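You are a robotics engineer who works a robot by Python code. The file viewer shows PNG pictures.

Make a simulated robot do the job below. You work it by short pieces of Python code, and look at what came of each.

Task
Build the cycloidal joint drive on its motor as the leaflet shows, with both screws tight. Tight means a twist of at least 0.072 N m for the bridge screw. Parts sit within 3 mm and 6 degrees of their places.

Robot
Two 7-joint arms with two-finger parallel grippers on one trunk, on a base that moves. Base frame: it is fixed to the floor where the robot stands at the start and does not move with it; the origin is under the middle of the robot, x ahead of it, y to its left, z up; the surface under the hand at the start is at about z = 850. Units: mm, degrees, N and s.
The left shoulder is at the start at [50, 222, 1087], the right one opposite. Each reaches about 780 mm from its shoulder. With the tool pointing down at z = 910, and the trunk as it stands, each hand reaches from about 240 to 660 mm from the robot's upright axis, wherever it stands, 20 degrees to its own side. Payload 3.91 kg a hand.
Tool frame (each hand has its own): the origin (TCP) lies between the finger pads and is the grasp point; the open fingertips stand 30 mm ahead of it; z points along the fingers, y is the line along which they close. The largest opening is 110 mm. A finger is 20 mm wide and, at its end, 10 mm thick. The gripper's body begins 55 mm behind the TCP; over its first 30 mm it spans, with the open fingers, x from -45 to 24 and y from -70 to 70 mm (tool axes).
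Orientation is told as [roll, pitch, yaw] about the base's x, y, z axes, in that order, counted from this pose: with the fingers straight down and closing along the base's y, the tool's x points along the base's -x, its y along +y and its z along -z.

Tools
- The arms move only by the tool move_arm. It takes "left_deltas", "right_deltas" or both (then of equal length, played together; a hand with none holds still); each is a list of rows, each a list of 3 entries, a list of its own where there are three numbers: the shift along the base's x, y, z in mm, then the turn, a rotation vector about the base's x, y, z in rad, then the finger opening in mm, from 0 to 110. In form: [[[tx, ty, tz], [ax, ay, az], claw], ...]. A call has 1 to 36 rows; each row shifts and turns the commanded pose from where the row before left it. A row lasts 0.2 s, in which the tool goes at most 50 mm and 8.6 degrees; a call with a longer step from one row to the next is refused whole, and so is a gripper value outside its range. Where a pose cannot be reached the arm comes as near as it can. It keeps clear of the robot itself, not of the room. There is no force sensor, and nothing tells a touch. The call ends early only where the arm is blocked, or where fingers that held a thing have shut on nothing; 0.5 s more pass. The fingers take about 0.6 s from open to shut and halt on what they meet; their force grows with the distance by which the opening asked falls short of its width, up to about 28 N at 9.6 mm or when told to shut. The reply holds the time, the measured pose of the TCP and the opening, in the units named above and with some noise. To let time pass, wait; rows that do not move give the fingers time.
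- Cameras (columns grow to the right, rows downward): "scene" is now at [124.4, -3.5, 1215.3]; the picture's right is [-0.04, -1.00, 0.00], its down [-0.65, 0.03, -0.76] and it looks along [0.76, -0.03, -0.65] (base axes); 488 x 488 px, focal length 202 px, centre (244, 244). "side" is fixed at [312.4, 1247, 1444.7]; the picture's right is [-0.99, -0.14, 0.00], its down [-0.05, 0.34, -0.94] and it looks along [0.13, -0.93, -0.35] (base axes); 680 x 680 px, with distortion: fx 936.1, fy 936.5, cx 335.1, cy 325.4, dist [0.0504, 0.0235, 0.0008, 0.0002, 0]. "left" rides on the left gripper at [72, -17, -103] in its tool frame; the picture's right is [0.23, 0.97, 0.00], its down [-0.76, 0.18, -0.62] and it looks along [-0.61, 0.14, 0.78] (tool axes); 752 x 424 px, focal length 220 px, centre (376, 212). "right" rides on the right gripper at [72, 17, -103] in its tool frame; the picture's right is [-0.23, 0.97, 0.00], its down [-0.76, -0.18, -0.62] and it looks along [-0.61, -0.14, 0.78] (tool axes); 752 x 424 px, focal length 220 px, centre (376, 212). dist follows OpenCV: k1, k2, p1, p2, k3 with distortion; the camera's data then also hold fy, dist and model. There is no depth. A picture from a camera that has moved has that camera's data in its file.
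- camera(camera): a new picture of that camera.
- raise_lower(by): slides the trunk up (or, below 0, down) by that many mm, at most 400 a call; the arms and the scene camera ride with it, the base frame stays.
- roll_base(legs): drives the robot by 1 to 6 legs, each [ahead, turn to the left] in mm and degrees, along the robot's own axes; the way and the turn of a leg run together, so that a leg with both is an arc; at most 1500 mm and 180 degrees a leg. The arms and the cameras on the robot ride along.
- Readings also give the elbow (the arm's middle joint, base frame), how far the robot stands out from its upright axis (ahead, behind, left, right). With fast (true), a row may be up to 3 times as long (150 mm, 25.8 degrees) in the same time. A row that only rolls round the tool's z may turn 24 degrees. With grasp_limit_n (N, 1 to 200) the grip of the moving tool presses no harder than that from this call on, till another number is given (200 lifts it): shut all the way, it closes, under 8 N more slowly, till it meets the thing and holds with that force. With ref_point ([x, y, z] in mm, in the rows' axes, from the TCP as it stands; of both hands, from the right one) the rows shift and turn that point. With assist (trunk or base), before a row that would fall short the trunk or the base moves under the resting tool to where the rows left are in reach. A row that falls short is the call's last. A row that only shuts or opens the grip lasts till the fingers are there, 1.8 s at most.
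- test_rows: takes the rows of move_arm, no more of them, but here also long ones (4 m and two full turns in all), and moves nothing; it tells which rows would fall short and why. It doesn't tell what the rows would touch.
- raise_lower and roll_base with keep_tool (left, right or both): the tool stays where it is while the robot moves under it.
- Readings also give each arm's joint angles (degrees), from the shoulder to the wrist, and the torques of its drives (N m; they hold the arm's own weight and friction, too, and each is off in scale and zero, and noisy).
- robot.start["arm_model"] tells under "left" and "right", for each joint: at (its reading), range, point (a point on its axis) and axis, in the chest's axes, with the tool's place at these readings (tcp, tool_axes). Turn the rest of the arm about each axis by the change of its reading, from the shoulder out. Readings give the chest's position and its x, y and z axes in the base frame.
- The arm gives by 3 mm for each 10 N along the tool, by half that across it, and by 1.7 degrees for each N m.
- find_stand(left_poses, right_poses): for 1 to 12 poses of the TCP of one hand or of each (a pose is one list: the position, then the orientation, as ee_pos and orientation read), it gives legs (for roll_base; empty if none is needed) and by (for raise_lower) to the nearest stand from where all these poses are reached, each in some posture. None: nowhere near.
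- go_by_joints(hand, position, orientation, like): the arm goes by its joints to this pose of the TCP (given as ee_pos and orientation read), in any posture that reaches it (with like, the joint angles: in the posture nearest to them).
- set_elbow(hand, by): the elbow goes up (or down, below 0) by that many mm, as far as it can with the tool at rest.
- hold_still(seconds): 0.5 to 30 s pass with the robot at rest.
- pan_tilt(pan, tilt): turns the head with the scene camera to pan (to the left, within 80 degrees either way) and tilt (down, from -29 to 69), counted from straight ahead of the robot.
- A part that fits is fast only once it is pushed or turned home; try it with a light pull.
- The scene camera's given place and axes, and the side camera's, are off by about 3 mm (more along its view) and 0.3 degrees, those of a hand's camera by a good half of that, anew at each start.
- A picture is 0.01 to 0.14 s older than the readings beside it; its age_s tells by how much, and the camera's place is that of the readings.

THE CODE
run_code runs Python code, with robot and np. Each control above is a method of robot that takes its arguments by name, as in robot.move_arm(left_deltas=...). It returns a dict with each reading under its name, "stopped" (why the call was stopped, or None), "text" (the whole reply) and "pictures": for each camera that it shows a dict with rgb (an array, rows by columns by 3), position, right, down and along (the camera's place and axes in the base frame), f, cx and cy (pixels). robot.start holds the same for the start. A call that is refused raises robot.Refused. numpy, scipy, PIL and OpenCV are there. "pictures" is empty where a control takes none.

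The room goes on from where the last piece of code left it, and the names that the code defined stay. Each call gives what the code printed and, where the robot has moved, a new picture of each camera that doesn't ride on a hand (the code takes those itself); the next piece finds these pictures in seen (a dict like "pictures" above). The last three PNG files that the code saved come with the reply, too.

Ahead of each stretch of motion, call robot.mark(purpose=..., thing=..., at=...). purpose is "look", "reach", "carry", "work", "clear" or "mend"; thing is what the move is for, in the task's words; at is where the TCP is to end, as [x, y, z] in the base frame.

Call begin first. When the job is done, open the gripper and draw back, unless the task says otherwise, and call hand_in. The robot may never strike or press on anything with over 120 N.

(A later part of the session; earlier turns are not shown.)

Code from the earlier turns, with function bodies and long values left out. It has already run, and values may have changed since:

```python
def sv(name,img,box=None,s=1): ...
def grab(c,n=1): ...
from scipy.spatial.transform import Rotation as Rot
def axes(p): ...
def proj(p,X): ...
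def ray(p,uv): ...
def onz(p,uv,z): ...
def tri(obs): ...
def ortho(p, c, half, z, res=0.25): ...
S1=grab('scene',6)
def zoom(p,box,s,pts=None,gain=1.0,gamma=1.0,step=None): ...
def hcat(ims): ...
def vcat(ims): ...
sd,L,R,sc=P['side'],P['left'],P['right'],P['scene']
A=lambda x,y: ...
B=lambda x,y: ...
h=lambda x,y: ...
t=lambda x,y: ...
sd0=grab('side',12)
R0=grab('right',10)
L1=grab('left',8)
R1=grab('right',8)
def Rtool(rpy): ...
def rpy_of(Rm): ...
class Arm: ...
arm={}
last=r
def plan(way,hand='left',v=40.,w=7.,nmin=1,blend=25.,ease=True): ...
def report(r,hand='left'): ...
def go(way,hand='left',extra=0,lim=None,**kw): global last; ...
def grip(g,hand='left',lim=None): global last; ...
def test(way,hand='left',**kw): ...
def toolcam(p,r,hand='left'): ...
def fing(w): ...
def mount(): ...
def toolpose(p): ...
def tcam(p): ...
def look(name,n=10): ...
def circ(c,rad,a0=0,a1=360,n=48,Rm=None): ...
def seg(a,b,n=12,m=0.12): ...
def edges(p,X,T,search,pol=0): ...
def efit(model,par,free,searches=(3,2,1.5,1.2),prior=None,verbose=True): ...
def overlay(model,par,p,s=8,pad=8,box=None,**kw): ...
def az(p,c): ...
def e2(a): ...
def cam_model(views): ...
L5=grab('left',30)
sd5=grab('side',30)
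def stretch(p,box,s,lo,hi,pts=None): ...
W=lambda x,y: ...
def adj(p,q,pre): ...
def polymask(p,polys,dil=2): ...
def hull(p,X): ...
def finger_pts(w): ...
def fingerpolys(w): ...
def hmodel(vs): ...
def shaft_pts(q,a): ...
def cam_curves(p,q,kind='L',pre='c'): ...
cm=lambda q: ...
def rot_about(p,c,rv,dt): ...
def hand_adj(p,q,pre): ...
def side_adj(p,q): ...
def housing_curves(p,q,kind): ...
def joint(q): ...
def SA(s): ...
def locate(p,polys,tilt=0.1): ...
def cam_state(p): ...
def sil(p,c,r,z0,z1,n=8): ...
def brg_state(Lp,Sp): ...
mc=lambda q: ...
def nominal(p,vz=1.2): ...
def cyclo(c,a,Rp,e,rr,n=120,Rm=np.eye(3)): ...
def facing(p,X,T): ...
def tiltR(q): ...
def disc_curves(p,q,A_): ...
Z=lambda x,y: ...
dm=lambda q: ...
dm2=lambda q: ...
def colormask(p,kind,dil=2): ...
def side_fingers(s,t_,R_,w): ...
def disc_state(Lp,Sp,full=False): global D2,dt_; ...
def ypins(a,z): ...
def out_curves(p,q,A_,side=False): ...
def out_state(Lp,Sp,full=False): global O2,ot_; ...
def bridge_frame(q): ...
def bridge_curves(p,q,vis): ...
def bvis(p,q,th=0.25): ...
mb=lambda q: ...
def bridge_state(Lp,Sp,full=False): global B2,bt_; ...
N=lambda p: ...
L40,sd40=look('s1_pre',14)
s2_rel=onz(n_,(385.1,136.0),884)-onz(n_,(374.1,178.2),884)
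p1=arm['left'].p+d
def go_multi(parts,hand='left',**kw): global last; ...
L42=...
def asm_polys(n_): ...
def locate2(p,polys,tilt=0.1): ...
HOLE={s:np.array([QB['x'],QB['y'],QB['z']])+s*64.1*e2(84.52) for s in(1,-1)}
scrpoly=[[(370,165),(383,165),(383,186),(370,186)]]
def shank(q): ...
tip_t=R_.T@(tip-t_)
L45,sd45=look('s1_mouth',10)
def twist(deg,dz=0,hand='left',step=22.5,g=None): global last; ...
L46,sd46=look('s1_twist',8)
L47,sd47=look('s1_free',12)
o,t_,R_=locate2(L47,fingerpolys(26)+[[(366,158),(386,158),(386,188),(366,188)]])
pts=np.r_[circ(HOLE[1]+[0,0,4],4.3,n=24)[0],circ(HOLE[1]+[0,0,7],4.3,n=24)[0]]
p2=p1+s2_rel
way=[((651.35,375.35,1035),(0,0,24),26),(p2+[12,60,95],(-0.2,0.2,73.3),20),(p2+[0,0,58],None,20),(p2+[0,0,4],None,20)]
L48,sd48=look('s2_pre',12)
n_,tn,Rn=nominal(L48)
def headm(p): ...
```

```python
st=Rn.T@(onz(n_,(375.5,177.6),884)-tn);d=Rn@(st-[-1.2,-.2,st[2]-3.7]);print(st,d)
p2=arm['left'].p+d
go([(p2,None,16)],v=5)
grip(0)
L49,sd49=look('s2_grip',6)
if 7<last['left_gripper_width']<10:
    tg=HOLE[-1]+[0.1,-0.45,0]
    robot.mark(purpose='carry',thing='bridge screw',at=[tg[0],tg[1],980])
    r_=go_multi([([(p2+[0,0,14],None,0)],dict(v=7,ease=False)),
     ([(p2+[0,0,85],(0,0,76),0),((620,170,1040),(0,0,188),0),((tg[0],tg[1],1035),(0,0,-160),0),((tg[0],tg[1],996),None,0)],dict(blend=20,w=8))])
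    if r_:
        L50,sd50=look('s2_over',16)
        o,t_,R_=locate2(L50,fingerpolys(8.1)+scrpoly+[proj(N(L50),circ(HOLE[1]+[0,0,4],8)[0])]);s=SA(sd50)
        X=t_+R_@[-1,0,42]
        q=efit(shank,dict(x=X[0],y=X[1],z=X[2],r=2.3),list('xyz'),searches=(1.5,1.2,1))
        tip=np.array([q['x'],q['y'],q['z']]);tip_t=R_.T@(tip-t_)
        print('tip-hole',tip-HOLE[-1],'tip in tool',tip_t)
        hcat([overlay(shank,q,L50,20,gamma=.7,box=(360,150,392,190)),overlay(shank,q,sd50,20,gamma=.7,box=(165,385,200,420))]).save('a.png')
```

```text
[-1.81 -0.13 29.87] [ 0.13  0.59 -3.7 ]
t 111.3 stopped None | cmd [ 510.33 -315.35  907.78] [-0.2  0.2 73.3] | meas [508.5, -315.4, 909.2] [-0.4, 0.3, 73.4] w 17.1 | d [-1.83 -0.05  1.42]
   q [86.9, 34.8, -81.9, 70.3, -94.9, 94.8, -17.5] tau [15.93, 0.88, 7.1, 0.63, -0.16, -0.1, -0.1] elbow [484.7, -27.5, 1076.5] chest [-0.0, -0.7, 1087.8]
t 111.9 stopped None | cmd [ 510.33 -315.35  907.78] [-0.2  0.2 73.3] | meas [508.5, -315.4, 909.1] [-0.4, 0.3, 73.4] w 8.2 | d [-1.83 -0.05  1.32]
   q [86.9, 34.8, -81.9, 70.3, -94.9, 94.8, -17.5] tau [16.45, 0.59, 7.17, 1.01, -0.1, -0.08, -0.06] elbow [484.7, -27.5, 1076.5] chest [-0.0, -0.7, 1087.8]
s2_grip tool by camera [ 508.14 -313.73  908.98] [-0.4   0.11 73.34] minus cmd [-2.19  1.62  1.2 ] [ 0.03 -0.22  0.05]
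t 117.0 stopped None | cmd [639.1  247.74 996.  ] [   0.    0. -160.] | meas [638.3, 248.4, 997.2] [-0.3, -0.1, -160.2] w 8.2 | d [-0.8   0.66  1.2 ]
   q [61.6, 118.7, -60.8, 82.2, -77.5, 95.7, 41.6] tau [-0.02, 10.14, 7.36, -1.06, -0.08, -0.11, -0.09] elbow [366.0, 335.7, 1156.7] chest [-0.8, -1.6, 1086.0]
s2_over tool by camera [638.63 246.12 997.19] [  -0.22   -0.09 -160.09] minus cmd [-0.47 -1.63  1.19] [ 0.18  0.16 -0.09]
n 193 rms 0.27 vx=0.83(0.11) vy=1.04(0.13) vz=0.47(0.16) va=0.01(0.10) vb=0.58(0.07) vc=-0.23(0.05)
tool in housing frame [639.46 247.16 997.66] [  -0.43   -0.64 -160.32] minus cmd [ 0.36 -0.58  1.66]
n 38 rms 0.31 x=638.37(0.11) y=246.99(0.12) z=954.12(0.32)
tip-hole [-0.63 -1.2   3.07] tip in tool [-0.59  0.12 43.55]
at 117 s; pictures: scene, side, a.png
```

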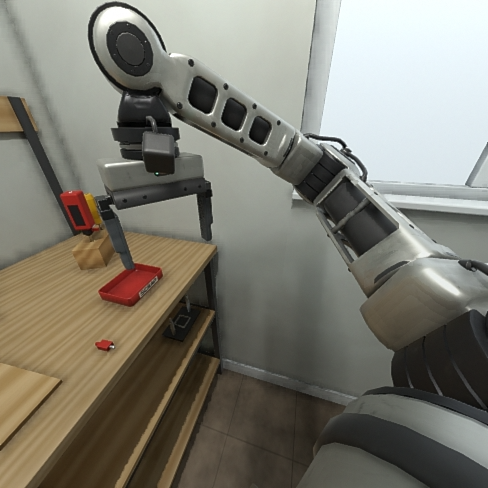

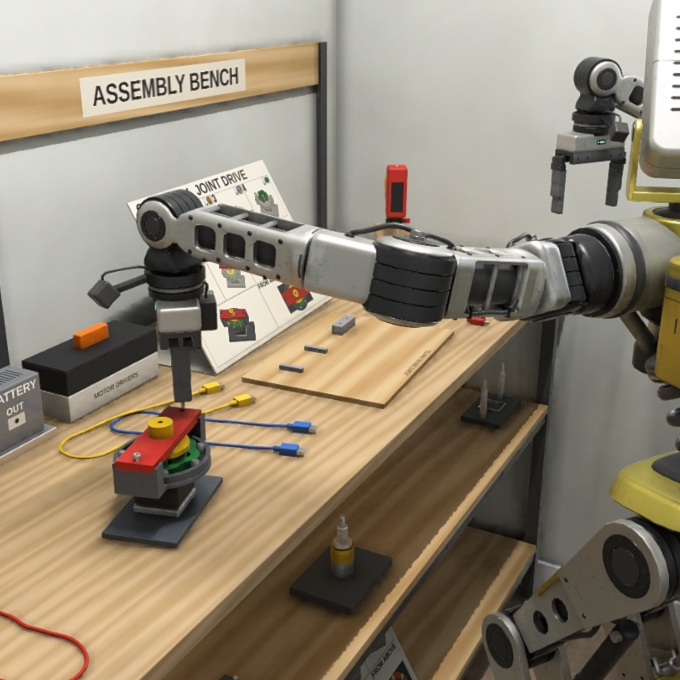

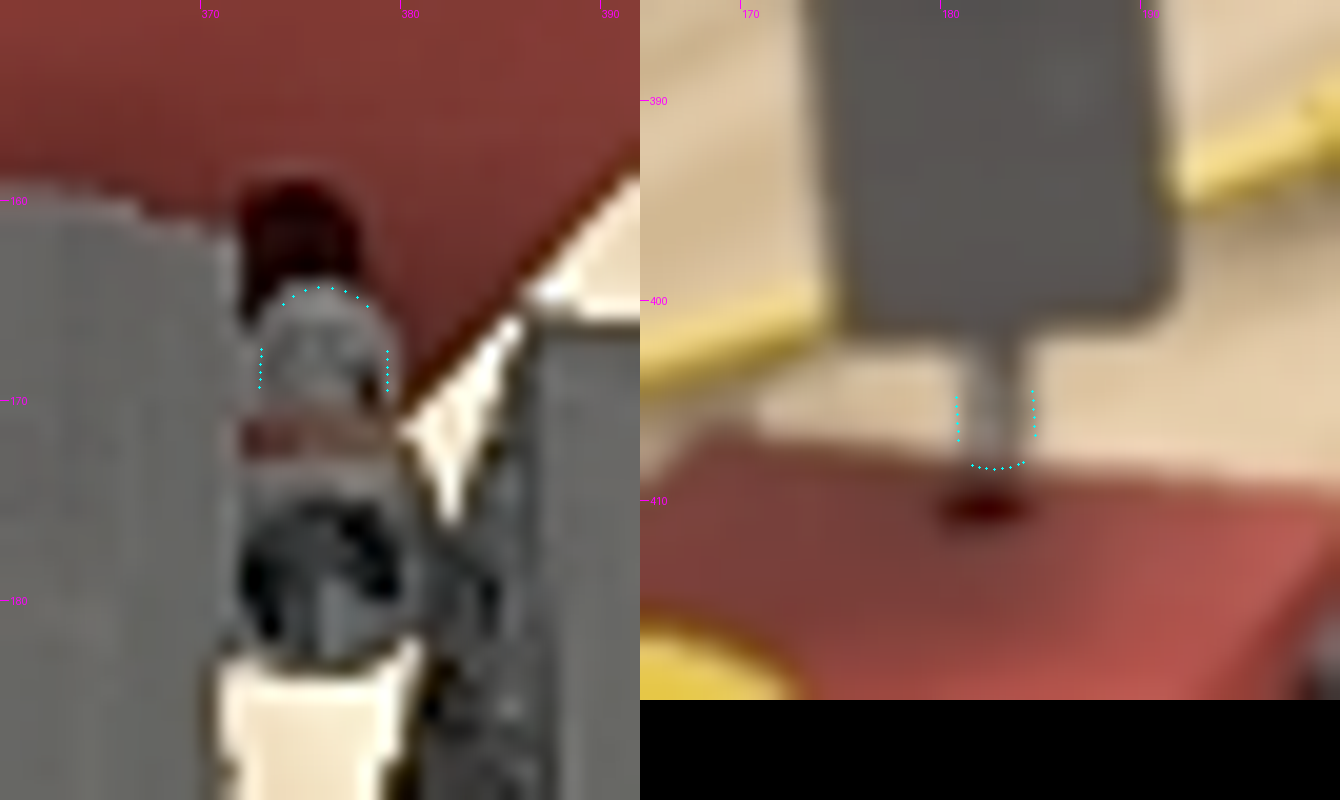

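```python
Xh,_=tri([(o,(374.2,162.3)),(s,(182.2,410.4))]);Xt,_=tri([(o,(376.3,166.6)),(s,(182.7,407.6))]);print(Xh,HOLE[-1],Xt-Xh)
err=-(Xt-Xh+tip-HOLE[-1])/2
robot.mark(purpose='work',thing='bridge screw',at=[639.7,249,981])
p_=arm['left'].p+[err[0],err[1],0]
go([(p_-[0,0,1.8],None,0)],v=2.5)
L51,sd51=look('s2_low',10)
o,t_,R_=locate2(L51,fingerpolys(8.1)+[[(370,158),(383,158),(383,186),(370,186)]]+[proj(N(L51),circ(HOLE[1]+[0,0,4],8)[0])])
err=(Xh+HOLE[-1])/2-(t_+R_@tip_t);print('err',err)
hcat([zoom(L51,(360,150,392,190),20,gamma=.7),zoom(sd51,(165,385,200,420),20,gamma=.7)]).save('a.png')
```

```text
[639.07 249.27 951.36] [639.   248.19 951.05] [-0.45 -2.17  2.97]
t 118.2 stopped None | cmd [639.63 249.43 994.2 ] [   0.    0. -160.] | meas [638.0, 249.4, 995.2] [-0.2, -0.1, -160.2] w 8.2 | d [-1.63 -0.03  1.  ]
   q [61.6, 118.7, -61.1, 81.8, -77.5, 95.5, 41.0] tau [-0.02, 10.15, 7.14, -0.87, -0.11, -0.09, -0.06] elbow [366.0, 335.7, 1156.7] chest [-0.8, -1.5, 1086.0]
s2_low tool by camera [639.15 249.23 995.61] [  -0.01   -0.14 -160.27] minus cmd [-0.48 -0.2   1.41] [-0.04  0.14 -0.27]
n 194 rms 0.25 vx=1.12(0.10) vy=0.61(0.17) vz=0.65(0.18) va=0.17(0.13) vb=0.57(0.06) vc=-0.07(0.05)
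tool in housing frame [640.27 249.84 996.25] [  -0.37   -0.62 -160.34] minus cmd [0.64 0.41 2.05]
err [-0.19 -0.9  -1.51]
at 118 s; pictures: scene, side, a.png
```

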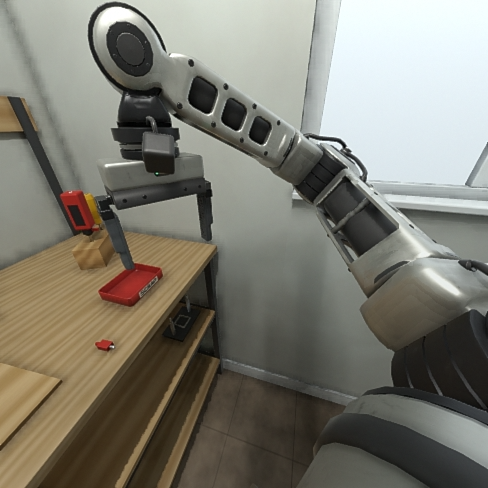

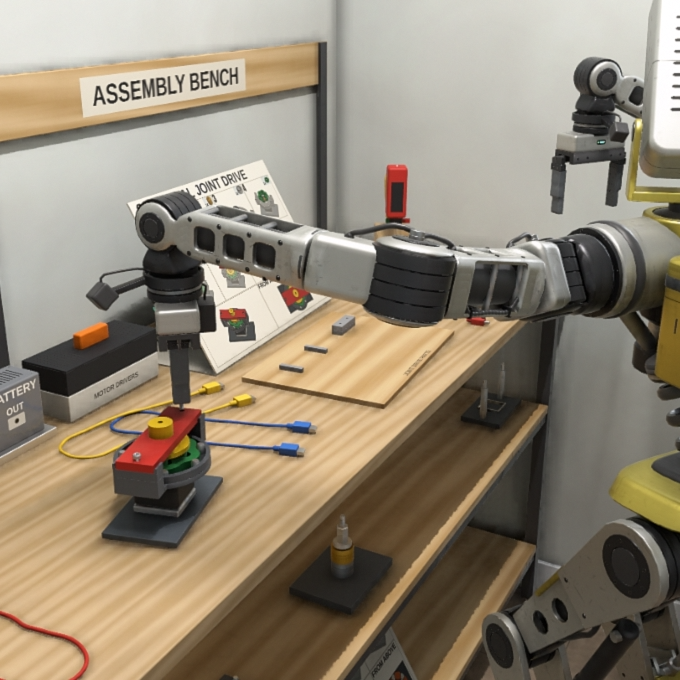

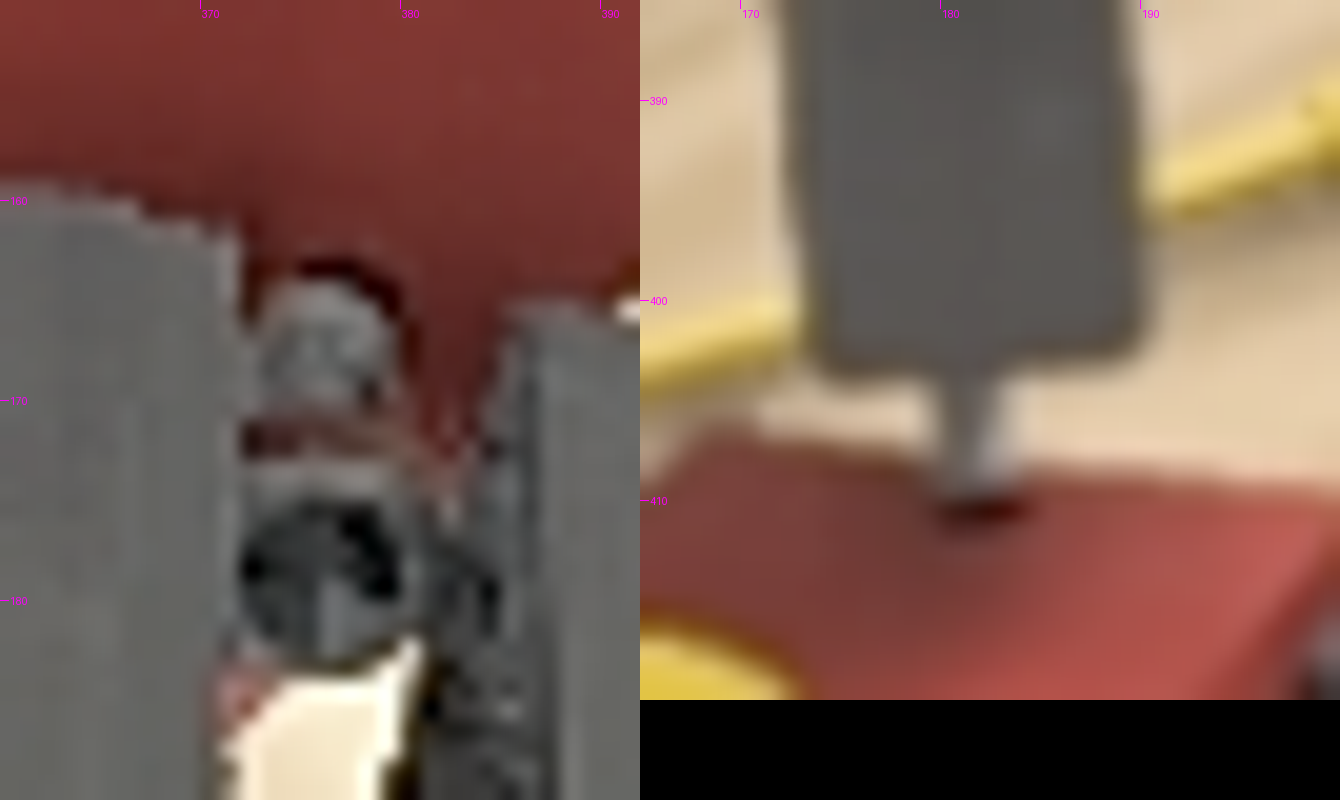

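```python
p_=arm['left'].p+[-0.25,-0.6,0]
go([(p_-[0,0,.6],None,0),(p_-[0,0,5],None,0),(p_-[0,0.25,12.3],None,0)],v=2.5,blend=.3)
L52,sd52=look('s2_mouth',10)
o,t_,R_=locate2(L52,fingerpolys(8.1)+[[(370,158),(383,158),(383,186),(370,186)]]+[proj(N(L52),circ(HOLE[1]+[0,0,4],8)[0])])
print(t_+R_@tip_t-HOLE[-1])
hcat([zoom(L52,(360,150,392,190),20,gamma=.7),zoom(sd52,(165,390,200,425),20,gamma=.7)]).save('a.png')
```

```text
t 120.2 stopped None | cmd [639.38 248.58 981.9 ] [   0.    0. -160.] | meas [639.3, 249.3, 982.9] [-0.2, -0.2, -160.2] w 8.2 | d [-0.08  0.72  1.  ]
   q [62.0, 118.7, -63.6, 82.7, -77.3, 93.3, 41.4] tau [-1.16, 9.72, 7.72, -1.42, -0.35, 0.05, -0.06] elbow [362.5, 334.7, 1155.2] chest [-0.7, -1.6, 1086.0]
s2_mouth tool by camera [639.3  248.66 983.03] [  -0.09   -0.18 -160.19] minus cmd [-0.09  0.08  1.13] [ 0.03  0.2  -0.19]
n 184 rms 0.26 vx=0.85(0.08) vy=-0.37(0.10) vz=0.58(0.15) va=0.03(0.09) vb=0.54(0.06) vc=-0.08(0.04)
tool in housing frame [640.15 248.28 983.61] [  -0.3    -0.67 -160.27] minus cmd [ 0.77 -0.29  1.71]
[  0.08  -0.18 -10.98]
at 120 s; pictures: scene, side, a.png
```

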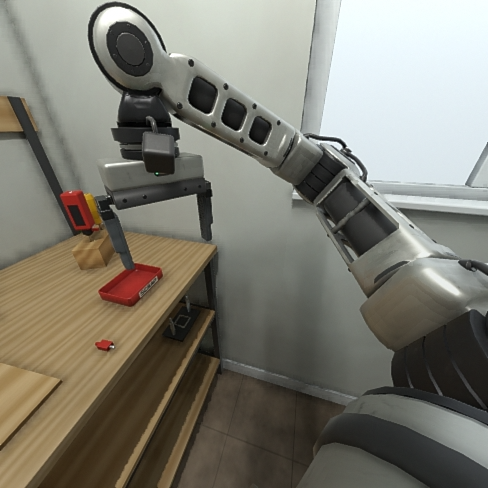

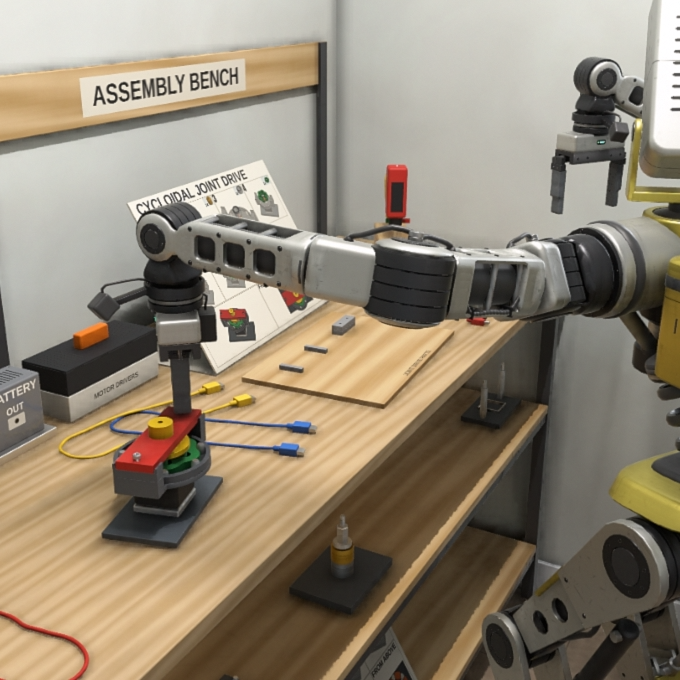

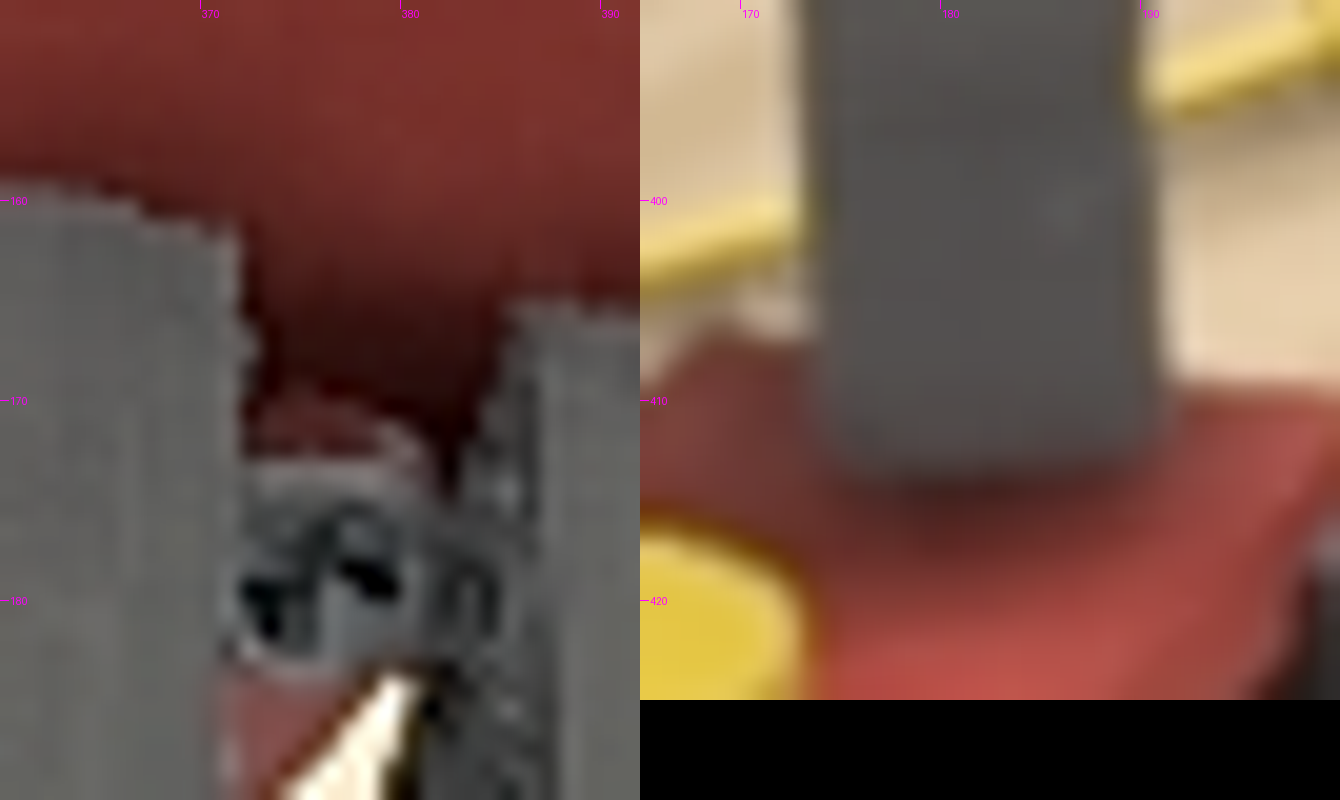

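```python
twist(180,-1.2)
L53,sd53=look('s2_twist',6)
robot.mark(purpose='clear',thing='bridge screw',at=arm['left'].p.tolist())
grip(26)
L54,sd54=look('s2_free',12)
o,t_,R_=locate2(L54,fingerpolys(26)+[[(366,158),(386,158),(386,188),(366,188)]])
pts=np.r_[circ(HOLE[-1]+[0,0,4],4.3,n=24)[0],circ(HOLE[-1]+[0,0,7],4.3,n=24)[0]]
hcat([zoom(L53,(355,150,397,195),14,gamma=.7),zoom(L54,(355,150,397,195),14,proj(o,pts),gamma=.7)]).save('a.png')
S3=grab('scene',12)
hcat([zoom(sd46,(365,155,425,255),10),zoom(S3,(50,180,130,280),10)]).save('b.png')
```

```text
t 122.4 stopped None | cmd [639.38 248.58 980.7 ] [ 0.  0. 20.] | meas [637.9, 248.9, 981.2] [-0.1, -0.1, 19.6] w 8.2 | d [-1.48  0.32  0.5 ]
   q [71.1, 117.1, -66.5, 82.9, -82.3, 97.2, -138.1] tau [-1.2, 7.64, 6.11, -0.21, 0.01, 0.34, -0.04] elbow [364.1, 338.9, 1128.4] chest [-0.7, -1.7, 1086.4]
s2_twist tool by camera [638.14 249.26 982.14] [-0.15 -0.12 19.67] minus cmd [-1.24  0.68  1.44] [-0.1  -0.17 -0.33]
t 122.9 stopped None | cmd [639.38 248.58 980.7 ] [ 0.  0. 20.] | meas [638.3, 249.8, 980.7] [-0.3, -0.2, 20.1] w 25.8 | d [-1.08  1.22  0.  ]
   q [71.1, 117.3, -66.8, 83.3, -82.2, 96.9, -137.6] tau [-0.86, 5.94, 7.73, -0.73, 0.01, 0.03, 0.02] elbow [365.3, 341.8, 1132.4] chest [-0.8, -1.5, 1086.4]
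s2_free tool by camera [636.48 248.88 981.25] [-0.14 -0.29 20.13] minus cmd [-2.9   0.3   0.55] [-0.03 -0.32  0.13]
n 169 rms 0.30 vx=1.21(0.13) vy=-0.46(0.14) vz=1.85(0.24) va=-0.41(0.13) vb=0.83(0.11) vc=-0.29(0.06)
tool in housing frame [637.69 248.42 983.11] [-0.24  0.63 19.84] minus cmd [-1.69 -0.16  2.41]
at 123 s; pictures: scene, side, a.png, b.png
```

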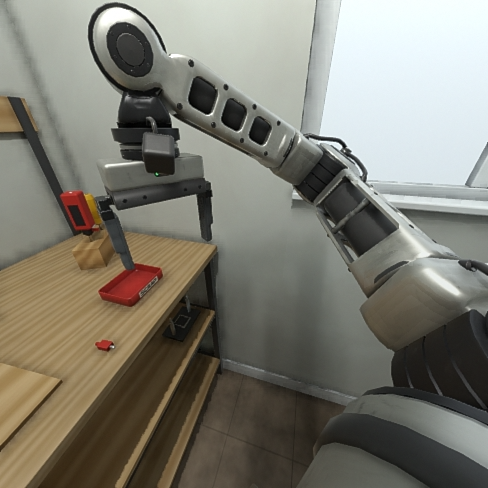

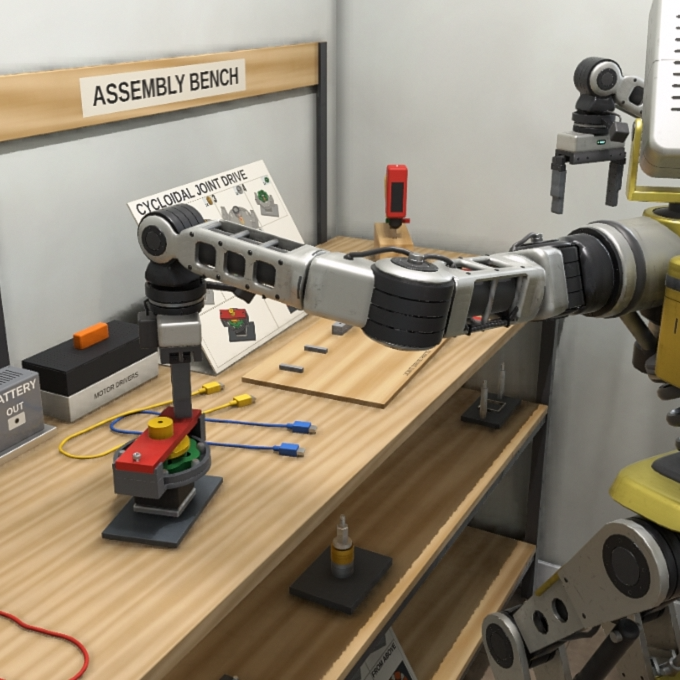

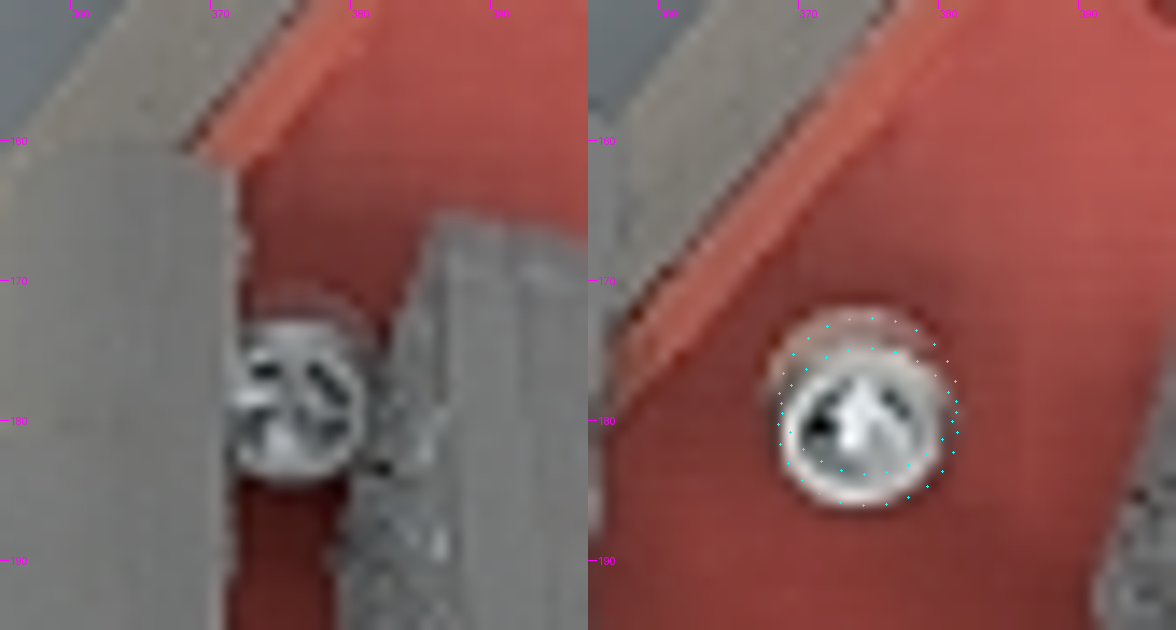

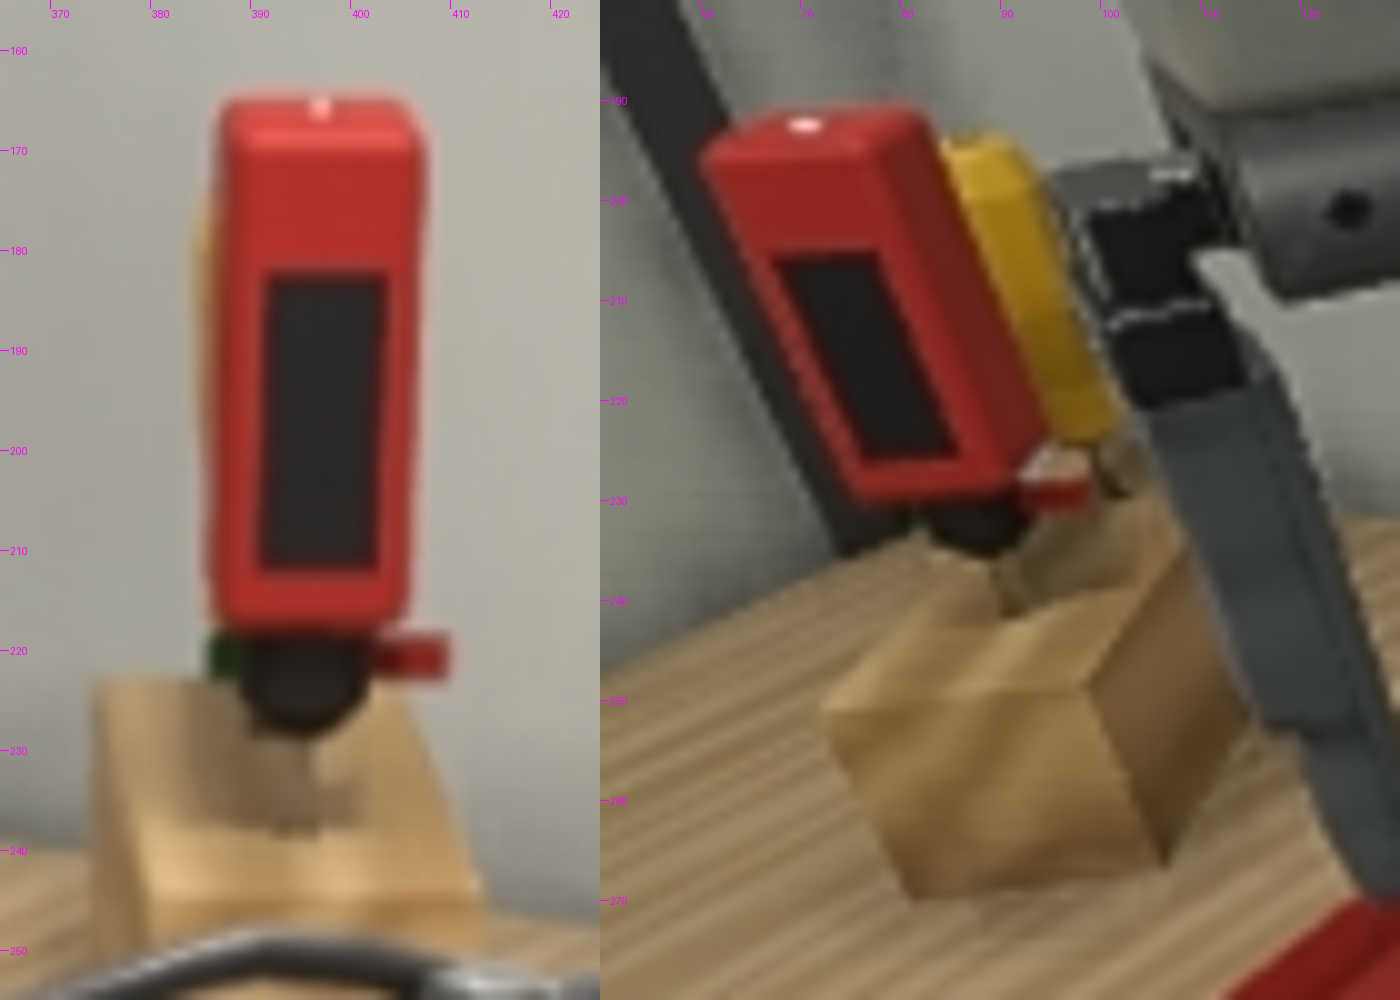

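```python
s=sd46
print('top',tri([(s,(397.1,165.8)),(S3,(70.5,192.5))]))
print('hole',tri([(s,(394.3,238.3)),(S3,(91.7,241.3)),(R0,(75.5,237.5)),(L42,(643.7,388))]))
print('hole2',tri([(S3,(101.7,229.3)),(L42,(659.7,391))]),onz(S3,(101.7,229.3),921))
pan=[]
for a_,b_ in[((391.6,182.4),(67,205.5)),((403.8,182.1),(77.7,205)),((390.6,212.1),(76.5,226.2)),((402.7,212),(86,225.8))]:
    X,e=tri([(s,a_),(S3,b_)]);pan.append(X);print('panel',X,e)
print('panel low',tri([(s,(390.6,212.1)),(S3,(76.5,226.2)),(R0,(50,266))]),tri([(s,(402.7,212)),(S3,(86,225.8)),(R0,(29.7,256))]))
print('block',tri([(s,(379.7,245)),(S3,(72.2,251)),(R0,(114.5,241.5))]),tri([(s,(413.2,245)),(S3,(98.7,248.3)),(R0,(69.5,213.7))]),tri([(s,(374.3,223)),(L42,(682.5,389.7))]),tri([(s,(405.5,223)),(R0,(9,244.5))]))
print('slider red',tri([(s,(409.8,220.7)),(S3,(98.5,229.3)),(R0,(26,240.8))]))
print('nose',tri([(s,(394.7,227.5)),(S3,(89.3,235)),(R0,(62,246.5))]))
print('yellow top',onz(S3,(87.5,194.5),1040),onz(S3,(87.5,194.5),1060))
print('wall',onz(S3,(225,372),0),onz(S3,(340,400),0))
print('leaflet top',tri([(sd0,(262.2,159.6)),(S1,(237.7,165.3))]),tri([(sd0,(126.6,203.2)),(sc,(275.5,114.5))]))
for yw in(-20,0,20):
    print(robot.find_stand(left_poses=[[455,-703,1040,0,0,yw],[455,-703,1130,0,0,yw]])['text'])
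```

```text
top (array([ 450.77, -699.94, 1076.59]), [array([0. , 0.1]), array([-0., -0.])])
hole (array([ 458.02, -712.76,  918.93]), [array([-1.8, -0.7]), array([ 0.6, -0.5]), array([ 1.5, -0.9]), array([-1.2,  0.1])])
hole2 (array([ 473.27, -797.4 ,  918.68]), [array([-0., -0.]), array([-0., -0.])]) [ 469.87 -792.38  921.  ]
panel [ 460.12 -681.11 1045.95] [array([-0. , -0.2]), array([0.1, 0.2])]
panel [ 434.96 -684.98 1045.94] [array([0., 0.]), array([-0., -0.])]
panel [ 461.1  -682.5   983.07] [array([-0.1, -0.4]), array([0.2, 0.3])]
panel [ 435.65 -683.61  983.43] [array([-0.1, -0.2]), array([0.1, 0.2])]
panel low (array([ 462.17, -683.73,  983.59]), [array([-0.5, -0.8]), array([-0., -0.]), array([ 0.6, -1.4])]) (array([ 436.73, -685.11,  983.96]), [array([-0.5, -0.6]), array([-0.1, -0.2]), array([ 0.9, -1.6])])
block (array([ 481.29, -654.13,  919.21]), [array([-0.5, -0.7]), array([ 0. , -0.2]), array([ 0.7, -1.2])]) (array([ 411.7 , -663.56,  919.52]), [array([-0.6, -0.8]), array([ 0.2, -0.2]), array([ 1. , -1.3])]) (array([ 512.75, -864.35,  913.26]), [array([-0.2, -0.7]), array([-0.8, -0.6])]) (array([ 441.19, -847.79,  920.54]), [array([-1., -1.]), array([ 0.2, -1.7])])
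slider red (array([ 422.82, -709.45,  960.16]), [array([-0.6, -0.8]), array([ 0.1, -0.1]), array([ 1. , -1.5])])
nose (array([ 454.57, -706.11,  944.08]), [array([-0.6, -0.4]), array([-0.2, -0.3]), array([ 0.3, -1.5])])
yellow top [ 482.01 -807.87 1040.  ] [ 433.36 -736.15 1060.  ]
wall [  82.76 -769.08    0.  ] [-516.77 -588.13    0.  ]
leaflet top (array([ 698.2 , -520.69, 1115.59]), [array([0. , 0.1]), array([ 0. , -0.1])]) (array([ 828.69, -127.16, 1114.99]), [array([0. , 0.4]), array([ 0.1, -0.2])])
legs: [[0.0, -53.1], [375.0, 0.0], [0.0, 23.1]]
by: 100.0
legs: [[0.0, -53.1], [375.0, 0.0], [0.0, 23.1]]
by: 100.0
legs: [[0.0, -53.1], [375.0, 0.0], [0.0, 23.1]]
by: 100.0
at 123 s; pictures: scene, side
```

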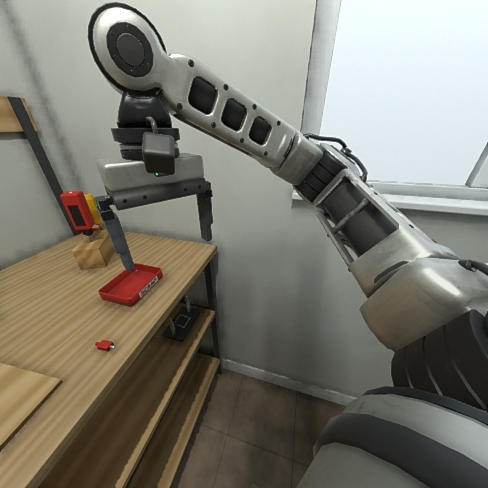

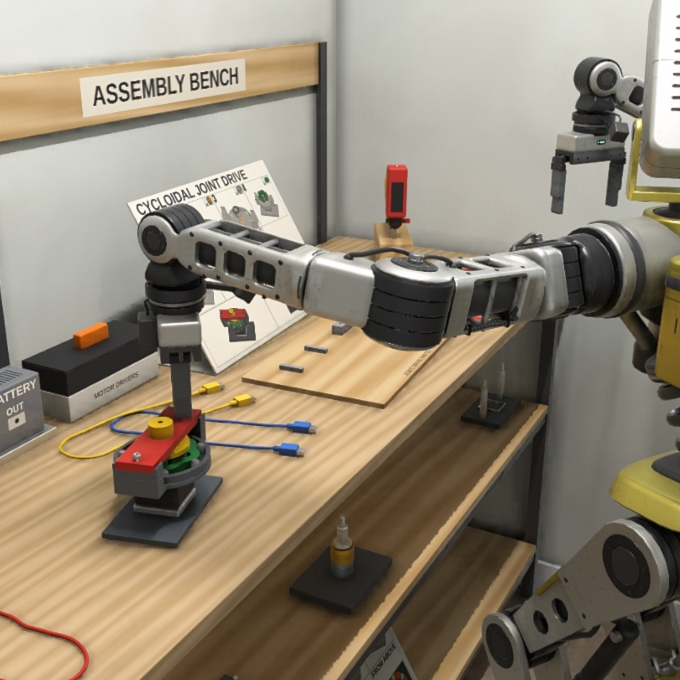

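```python
un=np.array([0.938,-0.346,0]);vn=np.array([0.346,0.938,0])
def uv_(X): return np.round([X@un,X@vn,X[2]])
hb=Rot.from_euler('z',54.2,degrees=True).as_matrix()
X,e=tri([(sd5,(635,560)),(L5,(747,93))]);print('left hip',X,e,hb@X)
for z in(380,410,440):print('left knee',z,hb@onz(sd5,(503,640),z),'right knee',onz(sd0,(548,622),z))
X,e=tri([(sd0,(549,405)),(S3,(214,311))]);print('shelf corner',uv_(X),e)
print('wall',[uv_(onz(L1,p_,0)) for p_ in[(208,0),(267,97)]],[uv_(onz(R1,p_,0)) for p_ in[(176,0),(346,137)]])
print('bench edge',[uv_(onz(sd0,p_,850)) for p_ in[(572,268),(152,680)]])
```

```text
left hip [ 74.66 170.47 732.72] [array([-2.7,  4.6]), array([ 8.4, -0.7])] [-94.59 160.27 732.72]
left knee 380 [207.67 108.5  380.  ] right knee [ 129.94 -164.59  380.  ]
left knee 410 [178.47 133.14 410.  ] right knee [ 135.09 -124.82  410.  ]
left knee 440 [149.27 157.77 440.  ] right knee [140.23 -85.04 440.  ]
shelf corner [ 352. -664.  533.] [array([-2.2, -1.1]), array([1.1, 0.5])]
wall [array([ -50., -707.,    0.]), array([ 356., -711.,    0.])] [array([-472., -732.,    0.]), array([ 358., -703.,    0.])]
bench edge [array([ 331., -696.,  850.]), array([330., 750., 850.])]
at 123 s; pictures: none, as the robot has not moved
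```

```python
def sync(r,prev):
    """carry the commanded pose along after a trunk or base move"""
    global last
    a=arm['left'];dh=r['robot x, y, heading'][2]-prev['robot x, y, heading'][2]
    a.R=Rot.from_euler('z',dh,degrees=True).as_matrix()@a.R
    a.p=(np.array(r['left_ee_pos'])+toolpose(grab('left',1))[0])/2
    last=r;report(r);print('   base',r['robot x, y, heading'],'trunk',r['trunk travel left (down, up)'],'right',r['right_ee_pos'])
robot.mark(purpose='clear',thing='bridge screw',at=[639,249,1128])
sync(robot.raise_lower(by=148),last)
sd55=grab('side',16)
if not last['stopped']:
    robot.mark(purpose='reach',thing='power screwdriver',at=[450,-701,1035])
    sync(robot.roll_base(legs=[[135,-48]]),last)
zoom(sd55,(105,390,220,490),10,gamma=.8).save('a.png')
L56,sd56=look('after_roll',6)
sv('b.png',L56['rgb'],s=2)
```

```text
t 125.3 stopped None | cmd [ 638.64  249.18 1129.18] [ 0.  0. 20.] | meas [638.7, 248.6, 1129.2] [-0.3, -0.2, 20.2] w 25.8 | d [ 0.06 -0.58  0.02]
   q [72.0, 117.1, -66.9, 83.1, -82.7, 97.5, -137.5] tau [-1.36, 6.55, 7.63, -0.54, -0.07, -0.01, -0.13] elbow [363.3, 340.6, 1277.3] chest [-0.4, -0.3, 1234.2]
   base [-1.3, -1.2, -54.2] trunk [-477.0, 6.0] right [107.5, -389.4, 1246.6]
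t 131.7 stopped stopped in leg 1: the robot was blocked (the scanner: something stands in the base's way); the commanded pose is now the measured one | cmd [ 691.33 -273.34 1129.4 ] [  0.    0.  -16.2] | meas [691.7, -273.7, 1129.3] [-0.2, -0.2, -16.2] w 25.8 | d [ 0.37 -0.36 -0.1 ]
   q [71.9, 117.1, -66.9, 83.1, -82.7, 97.5, -137.5] tau [-0.78, 6.28, 7.51, -0.28, -0.07, -0.07, -0.05] elbow [527.2, -37.3, 1278.3] chest [30.9, -95.1, 1234.5]
   base [28.4, -96.0, -90.4] trunk [-476.0, 7.0] right [-113.4, -472.4, 1248.2]
after_roll tool by camera [ 690.96 -272.98 1129.49] [ -0.19  -0.09 -16.18] minus cmd [-0.37  0.36  0.1 ] [-0.21 -0.03  0.02]
at 132 s; pictures: scene, side, a.png, b.png
```

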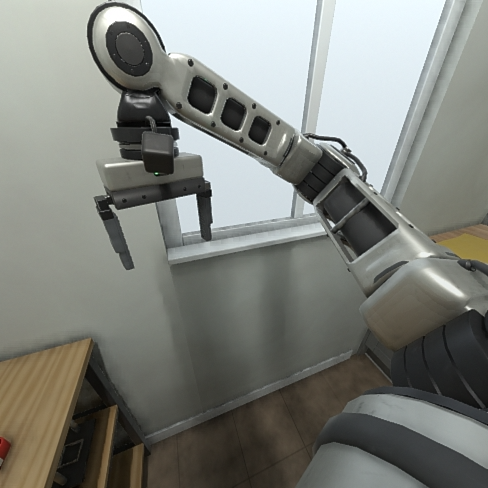

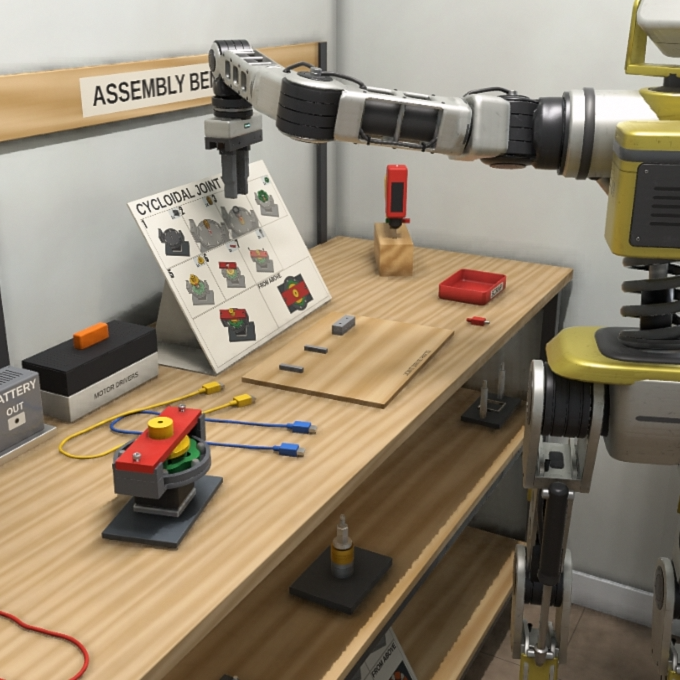

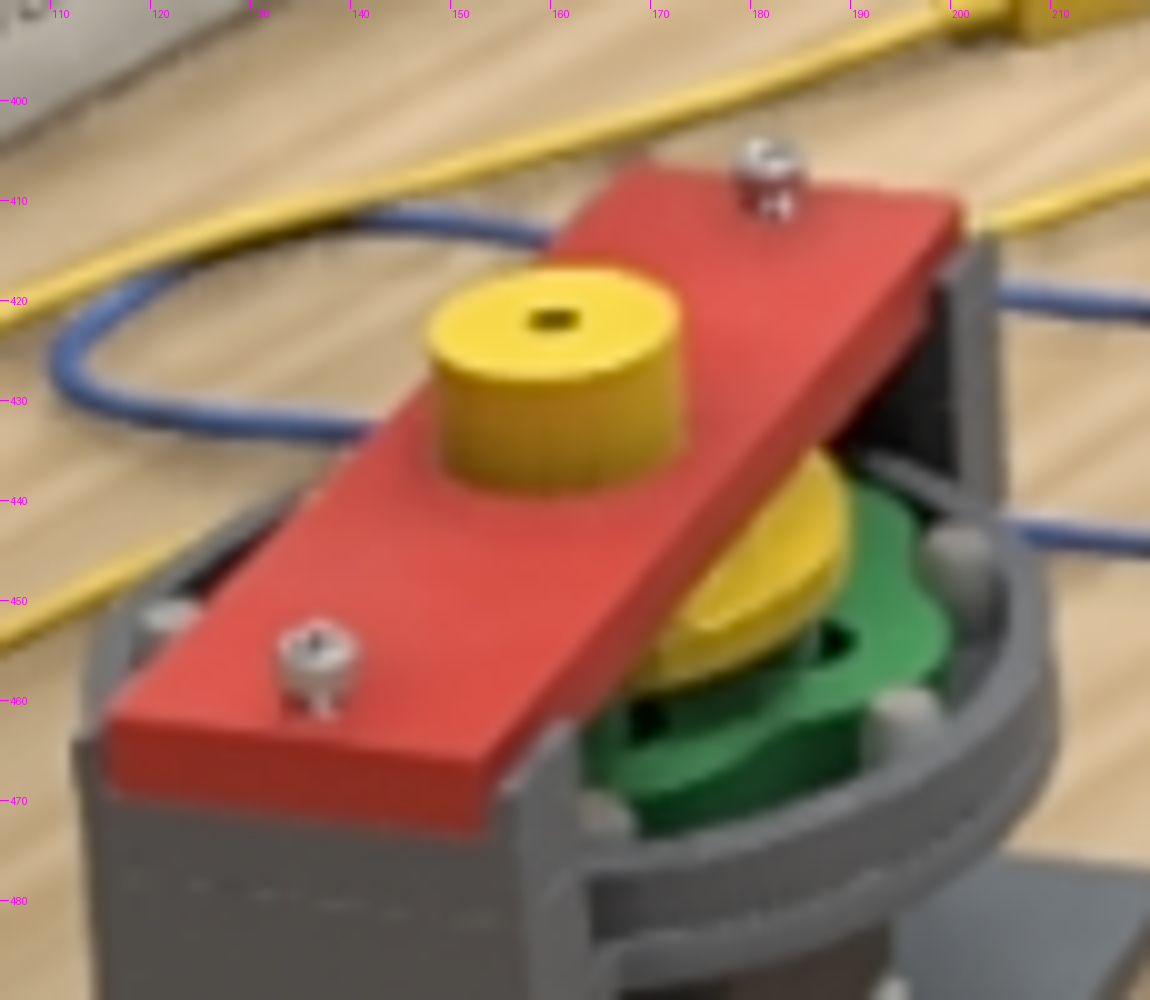

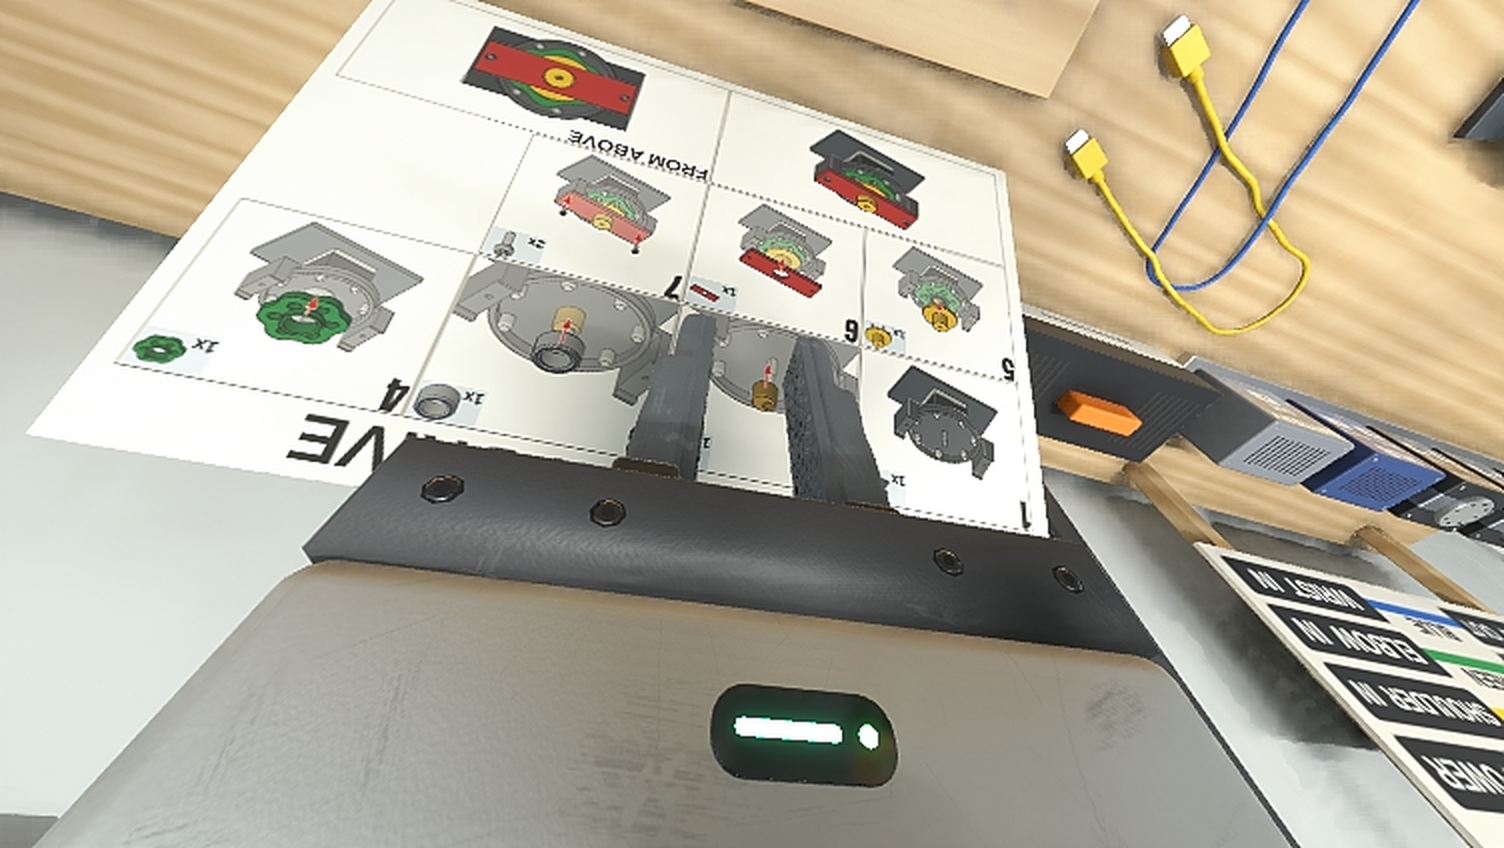

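```python
sync(robot.roll_base(legs=[[0,-20]]),last)
a=arm['left']
way=[((545,-590,1140),(0,0,76),60),((450.2,-700.3,1140),(0,0,-172.3),60),((450.2,-700.3,1120),None,60)]
test(way,w=8.3,blend=10)
test(way+[((450.2,-700.3,1034),None,60)],w=8.3,blend=10)
```

```text
t 133.3 stopped None | cmd [ 593.84 -485.51 1129.37] [  0.    0.  -35.9] | meas [593.5, -486.0, 1129.4] [-0.2, -0.2, -35.8] w 25.8 | d [-0.34 -0.49  0.03]
   q [71.8, 117.2, -66.9, 83.2, -82.6, 97.4, -137.5] tau [-0.39, 6.68, 7.3, -0.29, -0.01, -0.12, -0.1] elbow [516.7, -211.2, 1280.0] chest [31.2, -95.0, 1234.5]
   base [31.6, -94.4, -110.1] trunk [-476.0, 7.0] right [-232.1, -400.7, 1246.9]
30 every row is in reach
32 every row is in reach
at 133 s; pictures: scene, side
```

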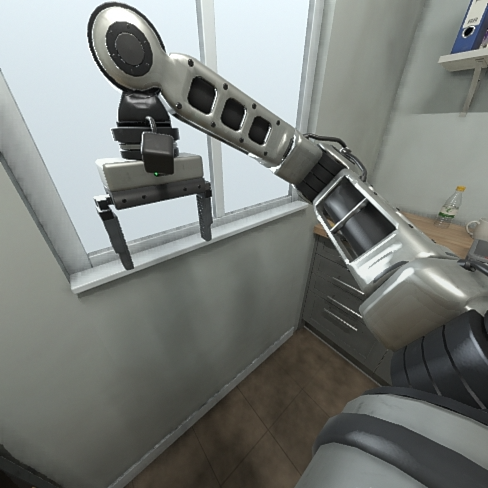

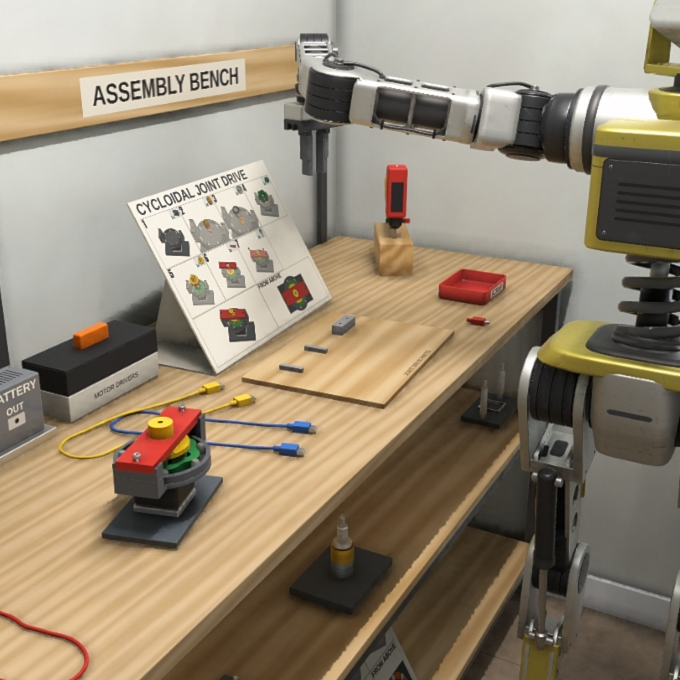

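```python
go(way,w=8.3,blend=10)
L57,sd57=look('drv_hover',12)
sv('a.png',L57['rgb'],s=2)
hcat([zoom(L57,(325,100,435,215),8),zoom(sd57,(360,110,435,250),7)]).save('b.png')
```

```text
t 139.6 stopped None | cmd [ 450.2 -700.3 1120. ] [   0.     0.  -172.3] | meas [449.9, -699.9, 1119.8] [-0.2, 0.1, -172.3] w 60.2 | d [-0.3  0.4 -0.2]
   q [73.9, 67.8, -43.7, 55.1, -114.1, 111.5, 98.2] tau [10.0, 5.9, 5.71, 3.0, 0.0, -0.07, -0.08] elbow [432.4, -427.2, 1214.8] chest [30.9, -95.1, 1235.0]
drv_hover tool by camera [ 447.89 -700.69 1121.43] [  -0.13   -0.03 -172.21] minus cmd [-2.31 -0.39  1.43] [0.13 0.04 0.09]
at 140 s; pictures: scene, side, a.png, b.png
```

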